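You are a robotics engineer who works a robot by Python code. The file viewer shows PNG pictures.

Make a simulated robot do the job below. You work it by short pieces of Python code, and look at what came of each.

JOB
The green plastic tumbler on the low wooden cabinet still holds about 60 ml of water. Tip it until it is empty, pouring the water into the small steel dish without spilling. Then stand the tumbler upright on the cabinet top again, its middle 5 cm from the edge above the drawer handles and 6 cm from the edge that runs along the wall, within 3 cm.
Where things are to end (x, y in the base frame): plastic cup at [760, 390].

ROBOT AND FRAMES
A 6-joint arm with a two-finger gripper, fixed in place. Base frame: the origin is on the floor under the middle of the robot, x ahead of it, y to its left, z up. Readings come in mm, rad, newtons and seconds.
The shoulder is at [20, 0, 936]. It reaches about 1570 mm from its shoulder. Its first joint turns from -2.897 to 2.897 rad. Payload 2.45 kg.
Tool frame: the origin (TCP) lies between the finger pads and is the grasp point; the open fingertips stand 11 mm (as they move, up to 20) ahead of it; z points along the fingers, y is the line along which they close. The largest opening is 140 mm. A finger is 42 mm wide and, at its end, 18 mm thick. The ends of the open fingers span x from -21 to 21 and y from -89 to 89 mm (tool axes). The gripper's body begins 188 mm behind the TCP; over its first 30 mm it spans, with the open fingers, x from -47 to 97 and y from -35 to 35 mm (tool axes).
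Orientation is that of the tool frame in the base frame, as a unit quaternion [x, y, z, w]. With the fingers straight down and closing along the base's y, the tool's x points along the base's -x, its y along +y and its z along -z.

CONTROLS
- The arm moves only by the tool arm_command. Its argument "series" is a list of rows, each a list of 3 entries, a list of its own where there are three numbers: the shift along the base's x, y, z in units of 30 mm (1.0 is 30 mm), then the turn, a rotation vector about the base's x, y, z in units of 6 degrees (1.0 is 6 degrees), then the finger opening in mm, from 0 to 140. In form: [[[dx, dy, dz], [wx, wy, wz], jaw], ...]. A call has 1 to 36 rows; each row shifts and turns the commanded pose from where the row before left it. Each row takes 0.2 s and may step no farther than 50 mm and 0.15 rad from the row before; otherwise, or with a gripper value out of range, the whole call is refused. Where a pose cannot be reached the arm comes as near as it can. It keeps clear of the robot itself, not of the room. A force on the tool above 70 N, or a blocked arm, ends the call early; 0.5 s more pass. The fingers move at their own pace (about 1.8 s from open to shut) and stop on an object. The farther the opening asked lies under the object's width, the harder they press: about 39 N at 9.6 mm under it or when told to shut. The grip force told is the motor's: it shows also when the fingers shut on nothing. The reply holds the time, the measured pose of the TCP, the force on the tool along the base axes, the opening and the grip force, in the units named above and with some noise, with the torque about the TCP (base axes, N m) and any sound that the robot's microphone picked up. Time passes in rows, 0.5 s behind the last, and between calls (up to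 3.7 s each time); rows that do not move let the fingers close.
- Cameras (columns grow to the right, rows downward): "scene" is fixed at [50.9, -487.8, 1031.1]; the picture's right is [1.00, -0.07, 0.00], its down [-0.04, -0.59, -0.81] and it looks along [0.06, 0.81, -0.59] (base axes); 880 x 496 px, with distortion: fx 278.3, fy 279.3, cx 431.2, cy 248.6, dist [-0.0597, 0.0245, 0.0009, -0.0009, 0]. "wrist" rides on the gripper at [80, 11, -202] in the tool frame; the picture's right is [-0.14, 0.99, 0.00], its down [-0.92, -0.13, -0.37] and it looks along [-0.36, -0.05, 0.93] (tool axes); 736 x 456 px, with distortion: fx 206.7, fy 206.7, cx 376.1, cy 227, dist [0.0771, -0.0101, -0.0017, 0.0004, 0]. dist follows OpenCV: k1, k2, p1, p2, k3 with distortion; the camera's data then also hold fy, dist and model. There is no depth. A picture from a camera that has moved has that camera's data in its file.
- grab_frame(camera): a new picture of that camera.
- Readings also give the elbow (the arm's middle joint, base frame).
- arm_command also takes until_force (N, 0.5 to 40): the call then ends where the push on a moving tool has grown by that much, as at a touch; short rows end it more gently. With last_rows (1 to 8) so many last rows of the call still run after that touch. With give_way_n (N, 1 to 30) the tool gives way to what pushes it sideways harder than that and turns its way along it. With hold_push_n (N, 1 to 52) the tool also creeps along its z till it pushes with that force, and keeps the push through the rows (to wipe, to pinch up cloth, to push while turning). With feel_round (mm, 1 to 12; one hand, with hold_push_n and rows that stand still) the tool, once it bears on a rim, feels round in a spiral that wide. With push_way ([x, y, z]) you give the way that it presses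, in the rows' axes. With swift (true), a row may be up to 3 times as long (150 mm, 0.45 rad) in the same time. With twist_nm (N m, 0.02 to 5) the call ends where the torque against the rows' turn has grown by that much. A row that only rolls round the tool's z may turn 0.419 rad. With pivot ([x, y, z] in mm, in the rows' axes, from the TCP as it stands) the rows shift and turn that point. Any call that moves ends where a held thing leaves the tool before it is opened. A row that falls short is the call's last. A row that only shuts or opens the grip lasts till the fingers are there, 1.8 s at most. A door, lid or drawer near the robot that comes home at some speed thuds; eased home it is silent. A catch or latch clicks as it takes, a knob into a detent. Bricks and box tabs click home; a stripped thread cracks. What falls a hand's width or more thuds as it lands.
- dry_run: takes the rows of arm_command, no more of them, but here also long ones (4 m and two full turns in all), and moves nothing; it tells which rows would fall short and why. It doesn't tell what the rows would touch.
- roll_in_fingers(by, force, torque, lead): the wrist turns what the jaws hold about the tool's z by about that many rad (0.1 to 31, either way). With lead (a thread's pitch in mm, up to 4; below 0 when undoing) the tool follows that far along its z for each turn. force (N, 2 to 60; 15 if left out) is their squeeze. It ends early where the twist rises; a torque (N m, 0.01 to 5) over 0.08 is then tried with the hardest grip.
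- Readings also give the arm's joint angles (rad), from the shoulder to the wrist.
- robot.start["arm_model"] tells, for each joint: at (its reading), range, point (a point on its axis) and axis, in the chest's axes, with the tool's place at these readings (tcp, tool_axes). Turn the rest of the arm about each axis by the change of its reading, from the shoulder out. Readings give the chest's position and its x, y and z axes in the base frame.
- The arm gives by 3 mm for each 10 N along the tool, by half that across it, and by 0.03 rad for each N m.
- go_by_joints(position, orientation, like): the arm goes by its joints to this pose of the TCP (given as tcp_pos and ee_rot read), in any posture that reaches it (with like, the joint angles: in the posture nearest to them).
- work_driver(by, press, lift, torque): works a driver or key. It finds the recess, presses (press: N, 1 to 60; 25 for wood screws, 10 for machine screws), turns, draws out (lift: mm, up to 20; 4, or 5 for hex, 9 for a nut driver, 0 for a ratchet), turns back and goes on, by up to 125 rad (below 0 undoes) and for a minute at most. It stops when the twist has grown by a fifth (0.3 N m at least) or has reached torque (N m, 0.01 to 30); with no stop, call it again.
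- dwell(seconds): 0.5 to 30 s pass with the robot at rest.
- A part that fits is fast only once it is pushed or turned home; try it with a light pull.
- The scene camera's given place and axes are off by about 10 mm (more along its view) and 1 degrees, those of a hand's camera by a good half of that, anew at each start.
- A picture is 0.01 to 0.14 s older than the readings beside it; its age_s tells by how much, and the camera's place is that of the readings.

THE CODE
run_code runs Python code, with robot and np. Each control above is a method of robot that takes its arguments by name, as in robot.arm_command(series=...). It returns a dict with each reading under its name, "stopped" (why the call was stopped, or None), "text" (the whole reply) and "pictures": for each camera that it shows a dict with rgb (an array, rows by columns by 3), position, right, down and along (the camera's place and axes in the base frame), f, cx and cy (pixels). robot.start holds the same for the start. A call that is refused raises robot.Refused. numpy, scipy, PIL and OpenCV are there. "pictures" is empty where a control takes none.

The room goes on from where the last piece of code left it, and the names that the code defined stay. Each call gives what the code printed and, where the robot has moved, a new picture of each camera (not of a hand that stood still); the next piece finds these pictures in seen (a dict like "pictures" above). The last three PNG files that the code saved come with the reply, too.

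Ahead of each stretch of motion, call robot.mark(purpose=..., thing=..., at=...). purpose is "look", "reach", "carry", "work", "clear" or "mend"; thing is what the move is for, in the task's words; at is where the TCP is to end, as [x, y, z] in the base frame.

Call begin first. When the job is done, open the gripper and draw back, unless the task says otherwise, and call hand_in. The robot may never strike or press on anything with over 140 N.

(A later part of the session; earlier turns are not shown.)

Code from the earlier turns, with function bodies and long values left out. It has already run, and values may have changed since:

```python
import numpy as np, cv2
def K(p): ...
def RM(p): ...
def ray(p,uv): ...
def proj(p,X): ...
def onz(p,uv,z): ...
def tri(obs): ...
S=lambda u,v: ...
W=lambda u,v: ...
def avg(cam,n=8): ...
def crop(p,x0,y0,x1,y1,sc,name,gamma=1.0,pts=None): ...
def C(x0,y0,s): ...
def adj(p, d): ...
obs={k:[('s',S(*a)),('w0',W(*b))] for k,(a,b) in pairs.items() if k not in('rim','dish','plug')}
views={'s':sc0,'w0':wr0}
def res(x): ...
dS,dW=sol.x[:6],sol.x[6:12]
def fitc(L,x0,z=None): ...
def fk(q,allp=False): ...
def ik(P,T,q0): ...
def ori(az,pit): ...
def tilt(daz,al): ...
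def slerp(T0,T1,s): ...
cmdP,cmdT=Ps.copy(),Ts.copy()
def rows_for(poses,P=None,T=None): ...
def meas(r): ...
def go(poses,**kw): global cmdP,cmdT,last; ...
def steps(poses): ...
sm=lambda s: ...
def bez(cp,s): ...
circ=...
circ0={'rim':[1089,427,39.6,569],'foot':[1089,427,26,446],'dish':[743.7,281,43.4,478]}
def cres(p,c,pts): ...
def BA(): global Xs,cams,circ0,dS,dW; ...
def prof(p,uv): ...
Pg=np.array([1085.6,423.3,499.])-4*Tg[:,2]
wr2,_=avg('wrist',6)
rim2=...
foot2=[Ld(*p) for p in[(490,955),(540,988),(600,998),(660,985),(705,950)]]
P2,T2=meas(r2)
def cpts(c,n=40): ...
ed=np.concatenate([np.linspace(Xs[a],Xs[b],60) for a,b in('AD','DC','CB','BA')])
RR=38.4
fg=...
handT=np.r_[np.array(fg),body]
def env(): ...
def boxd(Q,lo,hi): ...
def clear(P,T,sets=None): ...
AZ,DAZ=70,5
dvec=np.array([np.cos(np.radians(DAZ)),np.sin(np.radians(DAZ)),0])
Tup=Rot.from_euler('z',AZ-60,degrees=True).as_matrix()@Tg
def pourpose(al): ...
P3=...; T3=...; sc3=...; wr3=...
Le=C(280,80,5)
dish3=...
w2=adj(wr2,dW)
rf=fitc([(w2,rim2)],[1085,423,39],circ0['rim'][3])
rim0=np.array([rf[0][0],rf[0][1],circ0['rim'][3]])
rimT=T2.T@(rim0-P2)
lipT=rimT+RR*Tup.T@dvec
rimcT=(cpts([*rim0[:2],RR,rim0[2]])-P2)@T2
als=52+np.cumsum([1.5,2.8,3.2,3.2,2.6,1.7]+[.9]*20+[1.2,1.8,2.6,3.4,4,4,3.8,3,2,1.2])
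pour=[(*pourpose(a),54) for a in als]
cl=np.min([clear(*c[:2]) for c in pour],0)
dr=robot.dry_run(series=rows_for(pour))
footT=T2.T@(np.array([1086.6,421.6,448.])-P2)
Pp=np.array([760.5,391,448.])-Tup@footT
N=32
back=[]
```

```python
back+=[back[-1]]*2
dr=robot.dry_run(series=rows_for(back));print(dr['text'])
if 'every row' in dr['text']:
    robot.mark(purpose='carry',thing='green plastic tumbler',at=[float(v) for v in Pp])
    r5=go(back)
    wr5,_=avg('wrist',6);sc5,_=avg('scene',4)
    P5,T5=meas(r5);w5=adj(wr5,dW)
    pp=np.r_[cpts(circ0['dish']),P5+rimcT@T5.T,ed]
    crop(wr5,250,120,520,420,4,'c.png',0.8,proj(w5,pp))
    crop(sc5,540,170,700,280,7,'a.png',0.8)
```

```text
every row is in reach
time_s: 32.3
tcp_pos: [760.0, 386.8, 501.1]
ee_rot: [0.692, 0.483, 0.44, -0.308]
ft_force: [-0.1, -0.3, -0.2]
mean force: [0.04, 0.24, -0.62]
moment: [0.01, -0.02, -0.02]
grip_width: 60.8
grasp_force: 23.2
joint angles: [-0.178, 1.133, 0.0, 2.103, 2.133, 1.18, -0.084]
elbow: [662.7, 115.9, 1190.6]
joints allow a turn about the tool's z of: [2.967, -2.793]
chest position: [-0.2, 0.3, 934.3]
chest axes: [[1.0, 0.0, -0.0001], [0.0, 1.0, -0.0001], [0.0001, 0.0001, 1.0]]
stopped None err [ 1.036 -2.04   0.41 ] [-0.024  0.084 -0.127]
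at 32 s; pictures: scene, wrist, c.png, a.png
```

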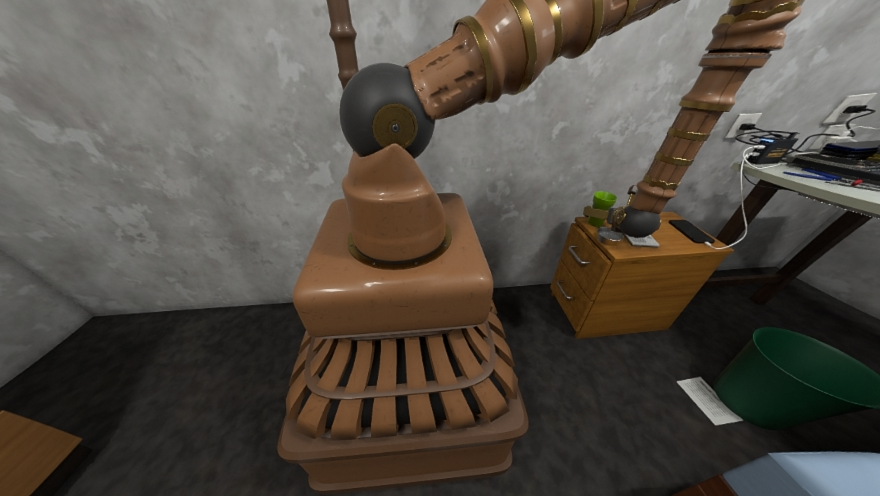

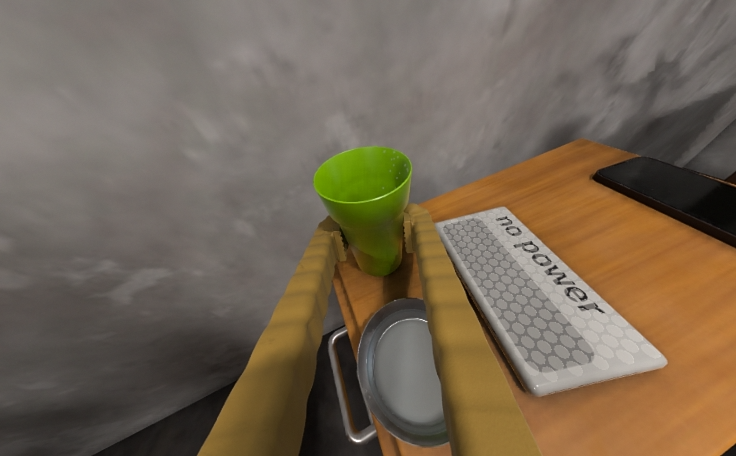

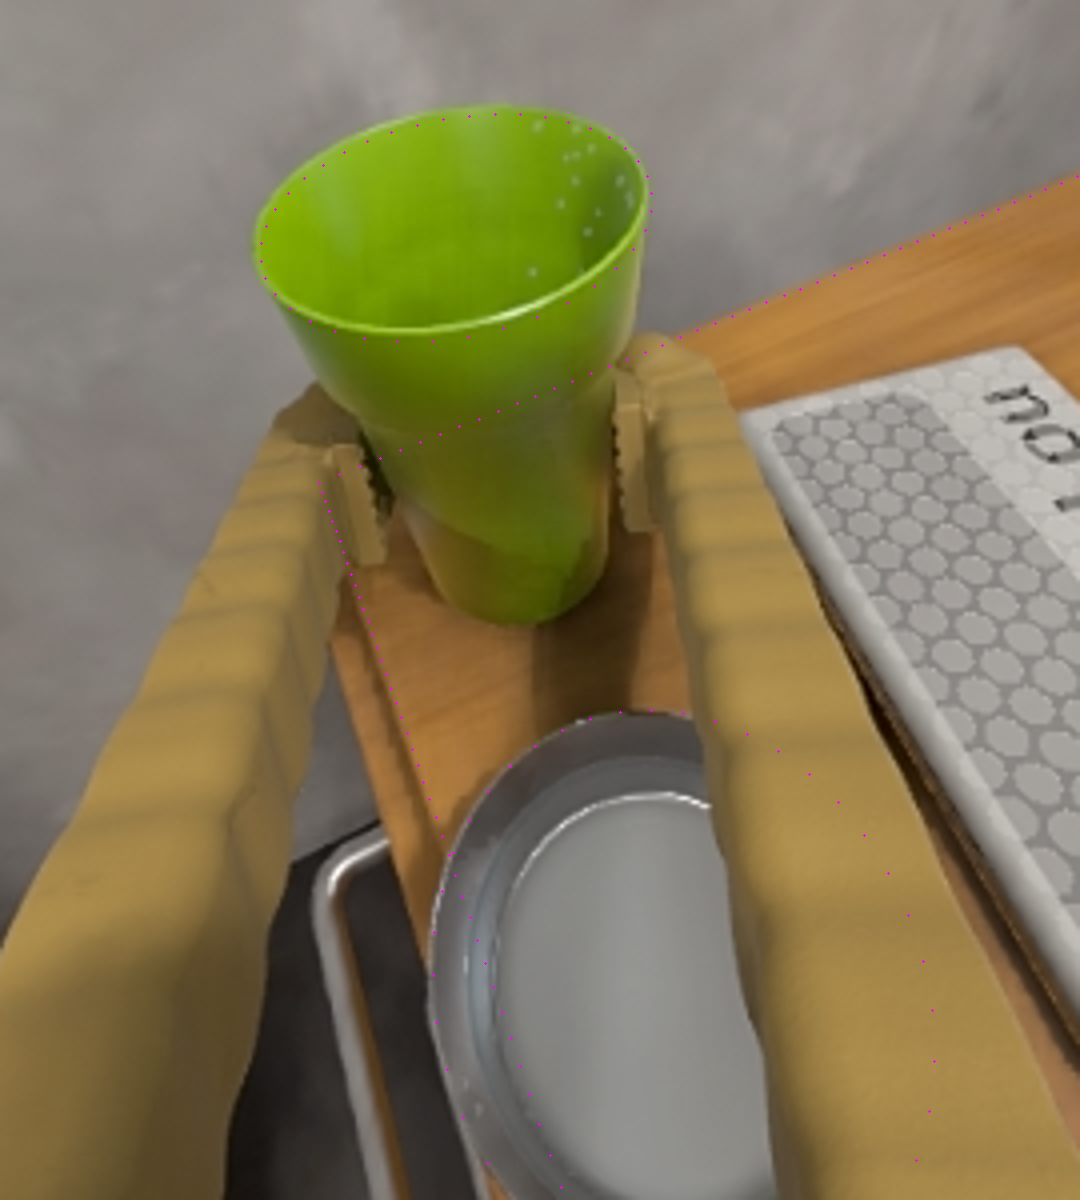

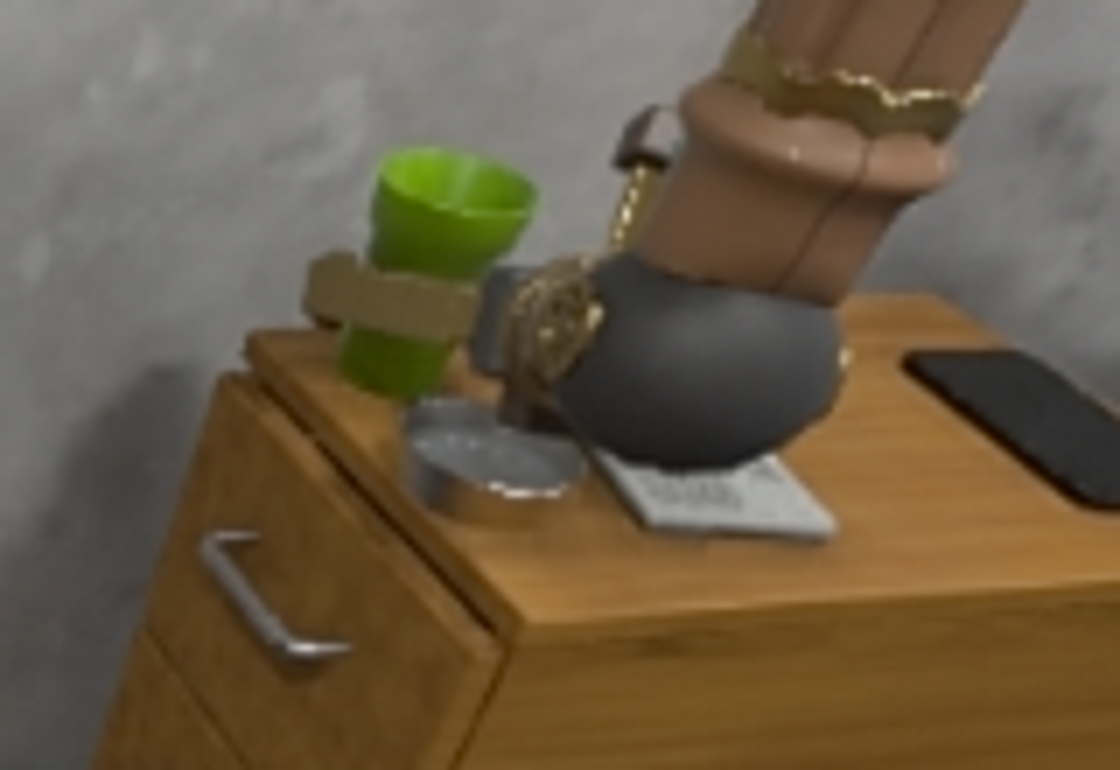

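```python
robot.mark(purpose='carry',thing='green plastic tumbler',at=[float(Pp[0]),float(Pp[1]),float(Pp[2]-2)])
r6=go([(Pp-[0,0,.8*i],Tup,54) for i in range(1,7)],until_force=1.5)
```

```text
time_s: 33.5
tcp_pos: [760.2, 386.8, 500.6]
ee_rot: [0.692, 0.483, 0.44, -0.308]
ft_force: [-0.6, 0.1, 2.5]
moment: [0.04, 0.02, 0.05]
grip_width: 60.8
grasp_force: 23.1
joint angles: [-0.178, 1.134, 0.0, 2.101, 2.133, 1.182, -0.086]
elbow: [665.6, 112.7, 1189.7]
joints allow a turn about the tool's z of: [2.967, -2.793]
chest position: [-0.2, 0.3, 934.3]
chest axes: [[1.0, 0.0, -0.0001], [0.0, 1.0, 0.0], [0.0001, 0.0, 1.0]]
stopped in row 4: the force on the tool changed by as much as was asked; the commanded pose now lies on the row's line, as far along as the tool got
stopped stopped in row 4: the force on the tool changed by as much as was asked; the commanded pose now lies on the row's line, as far along as the tool got err [ 1.236 -2.04   4.71 ] [-0.024  0.084 -0.127]
at 34 s; pictures: scene, wrist
```

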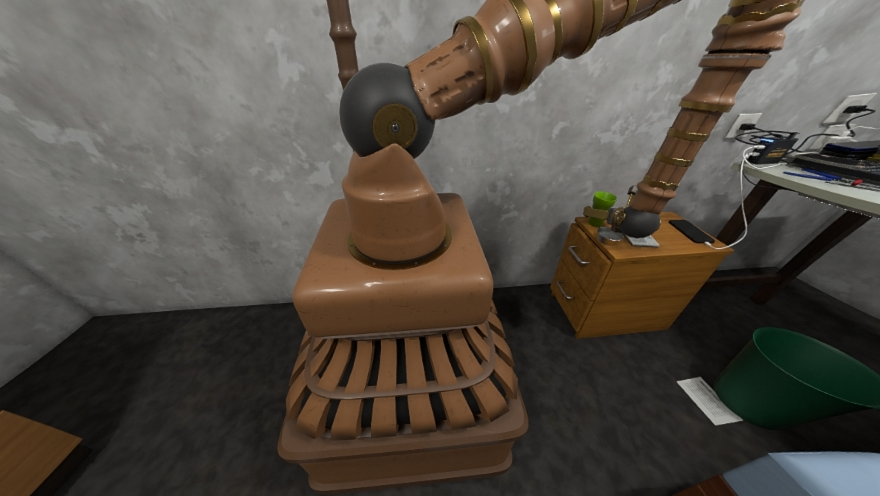

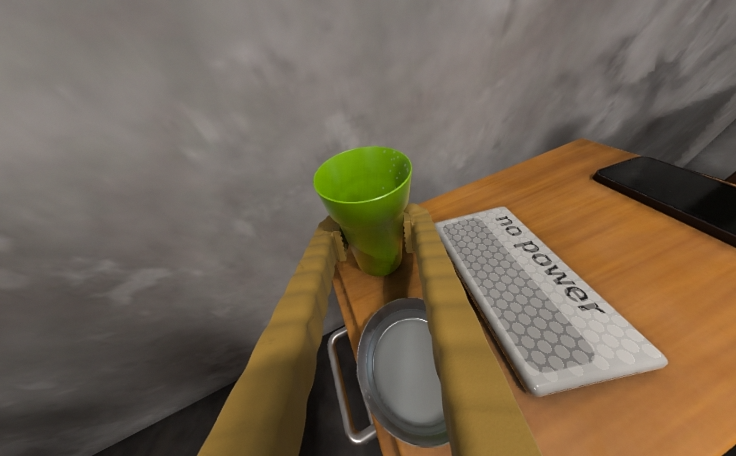

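```python
Pa,Ta=cmdP.copy(),cmdT.copy()
Pend=Pa-Ta[:,2]*180+[0,0,55]
N=12
ret=[(Pa,Ta,104)]+[(bez([Pa,Pa-Ta[:,2]*90+[0,0,10],Pend],sm(i/N)),Ta,104) for i in range(1,N+1)]
print(np.min([clear(p,t,[handT]) for p,t,_ in ret],0),steps(ret))
robot.mark(purpose='clear',thing='green plastic tumbler',at=[float(v) for v in Pend])
r7=go(ret)
wr7,_=avg('wrist',6);sc7,_=avg('scene',6);w7=adj(wr7,dW)
pp=np.r_[cpts(circ0['dish']),cpts([760,390,38.6,570.3]),cpts([760,390,25.5,449.5]),ed]
crop(wr7,270,130,570,400,4,'c.png',0.8,proj(w7,pp))
crop(sc7,540,160,780,350,5,'a.png',0.8)
```

```text
[23. 25. 11. 75.] (np.float64(26.260813686457404), np.float64(0.0))
time_s: 37.5
tcp_pos: [704.6, 234.7, 631.8]
ee_rot: [0.692, 0.482, 0.44, -0.308]
ft_force: [0.3, 0.2, 0.5]
moment: [0.01, -0.03, 0.04]
grip_width: 103.8
grasp_force: 0.1
joint angles: [0.065, 0.923, 0.0, 2.307, 1.894, 1.161, -0.091]
elbow: [604.6, -39.1, 1316.6]
joints allow a turn about the tool's z of: [2.967, -2.793]
chest position: [-0.2, 0.3, 934.3]
chest axes: [[1.0, 0.0, -0.0001], [0.0, 1.0, 0.0], [0.0001, 0.0, 1.0]]
stopped None err [ 0.423  1.042 -0.017] [ 0.05   0.035 -0.079]
at 37 s; pictures: scene, wrist, c.png, a.png
```

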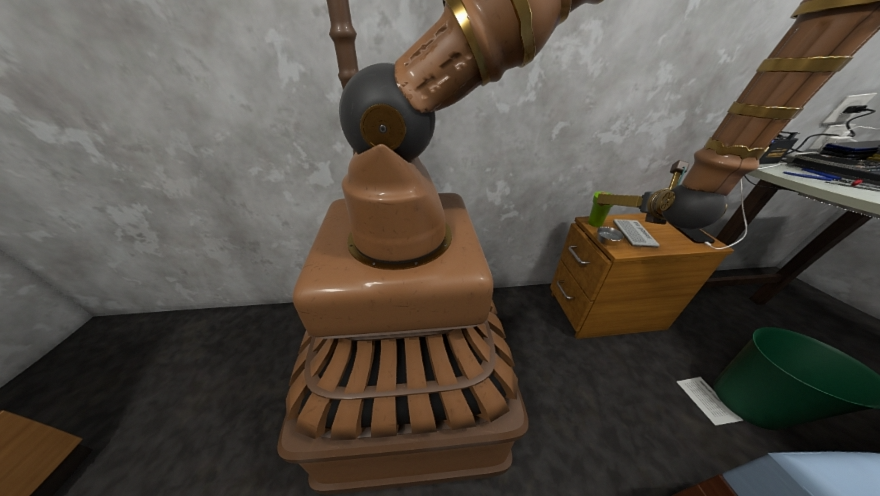

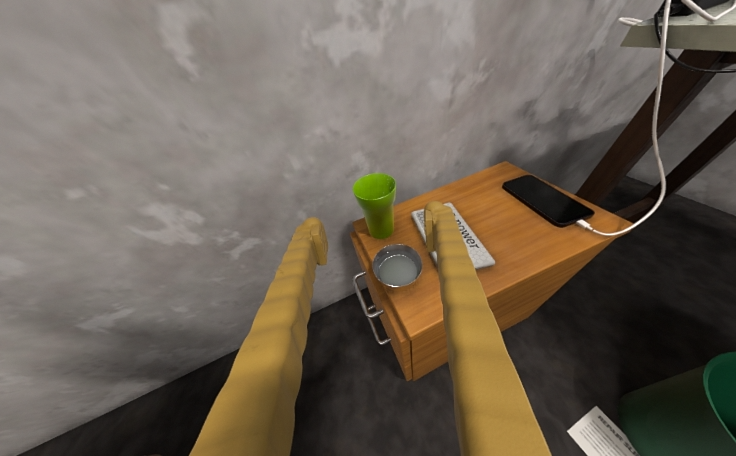

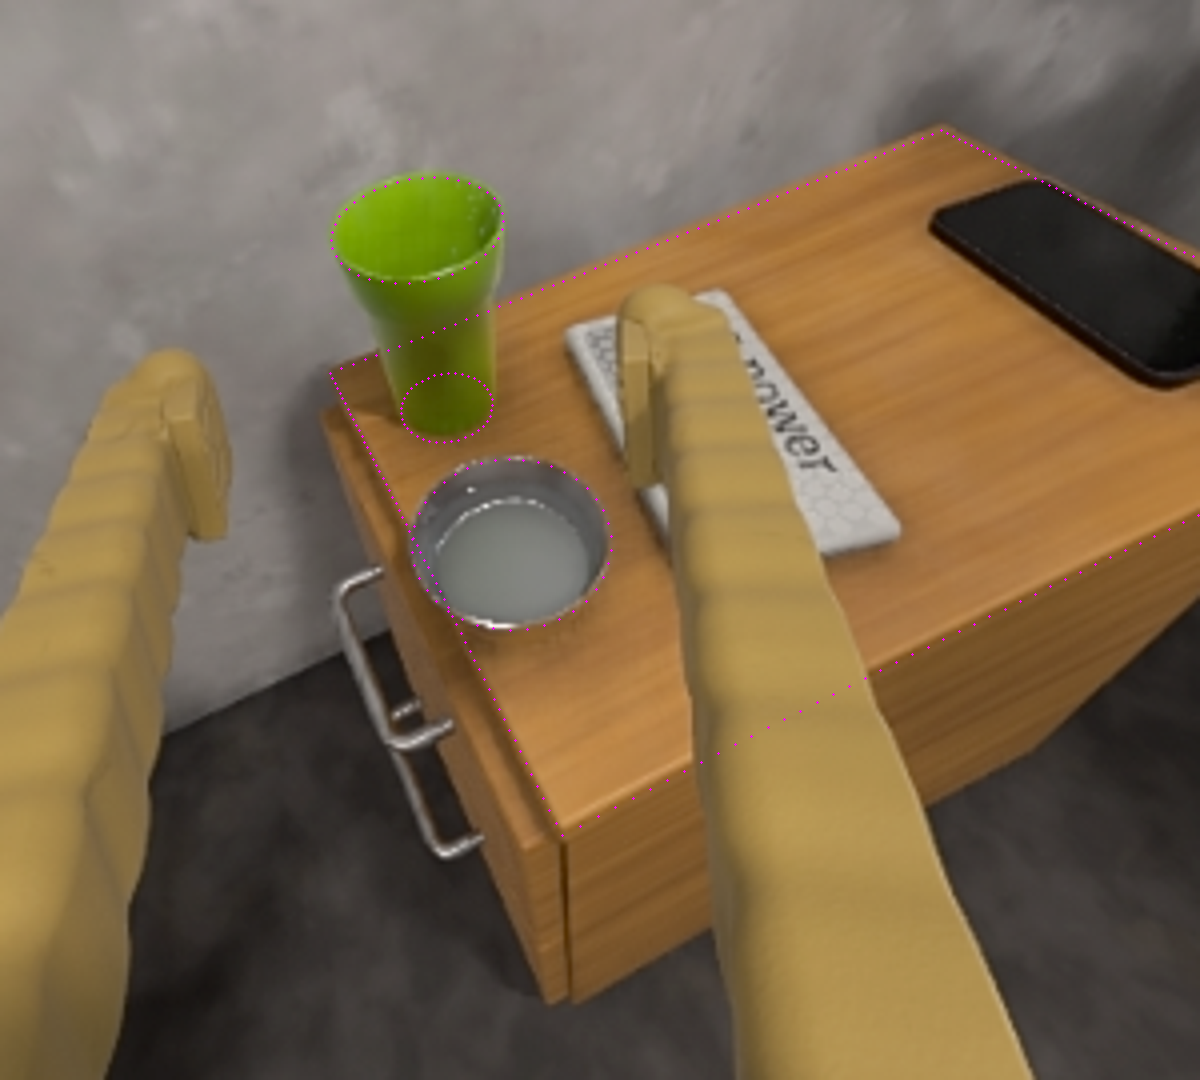

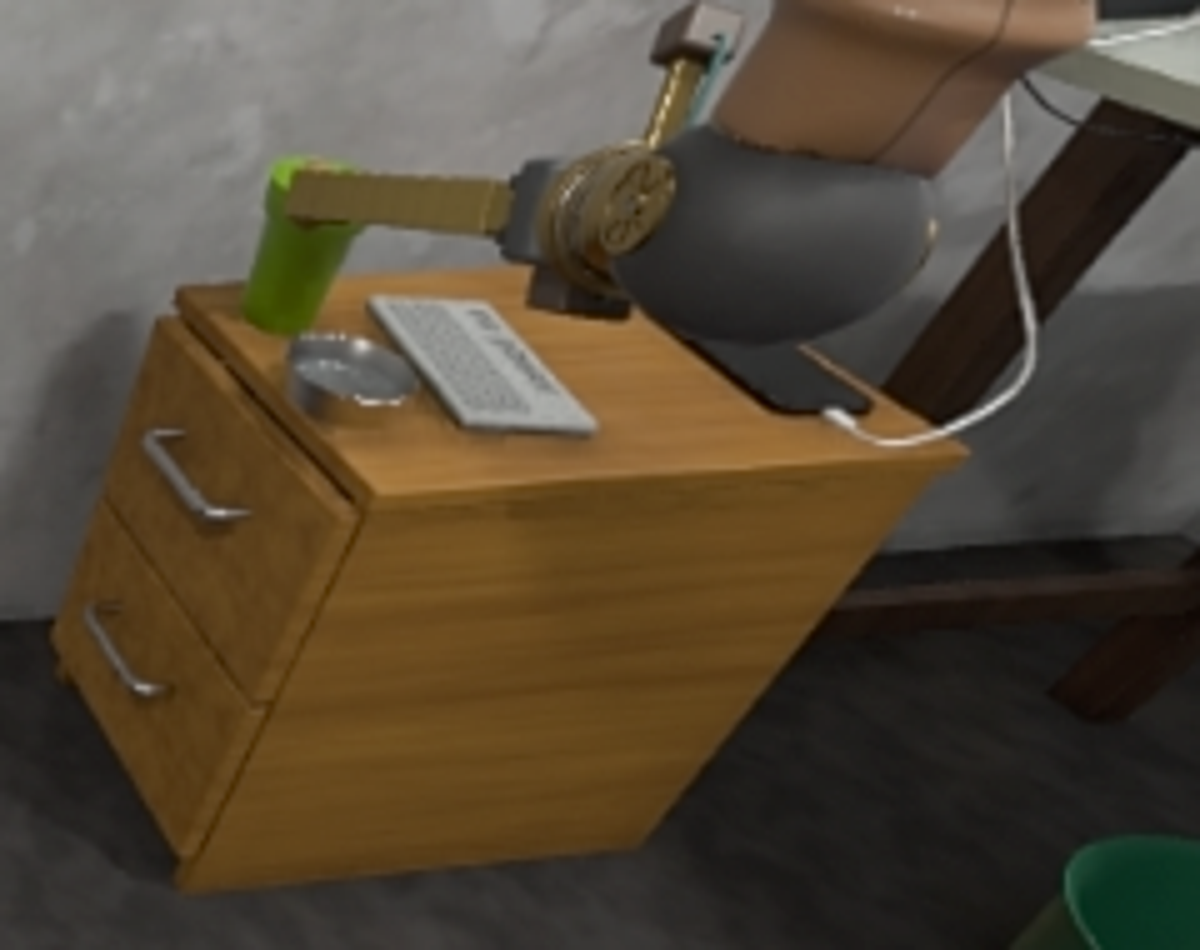

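Request:
hand_in()

```text
Handed in.
```

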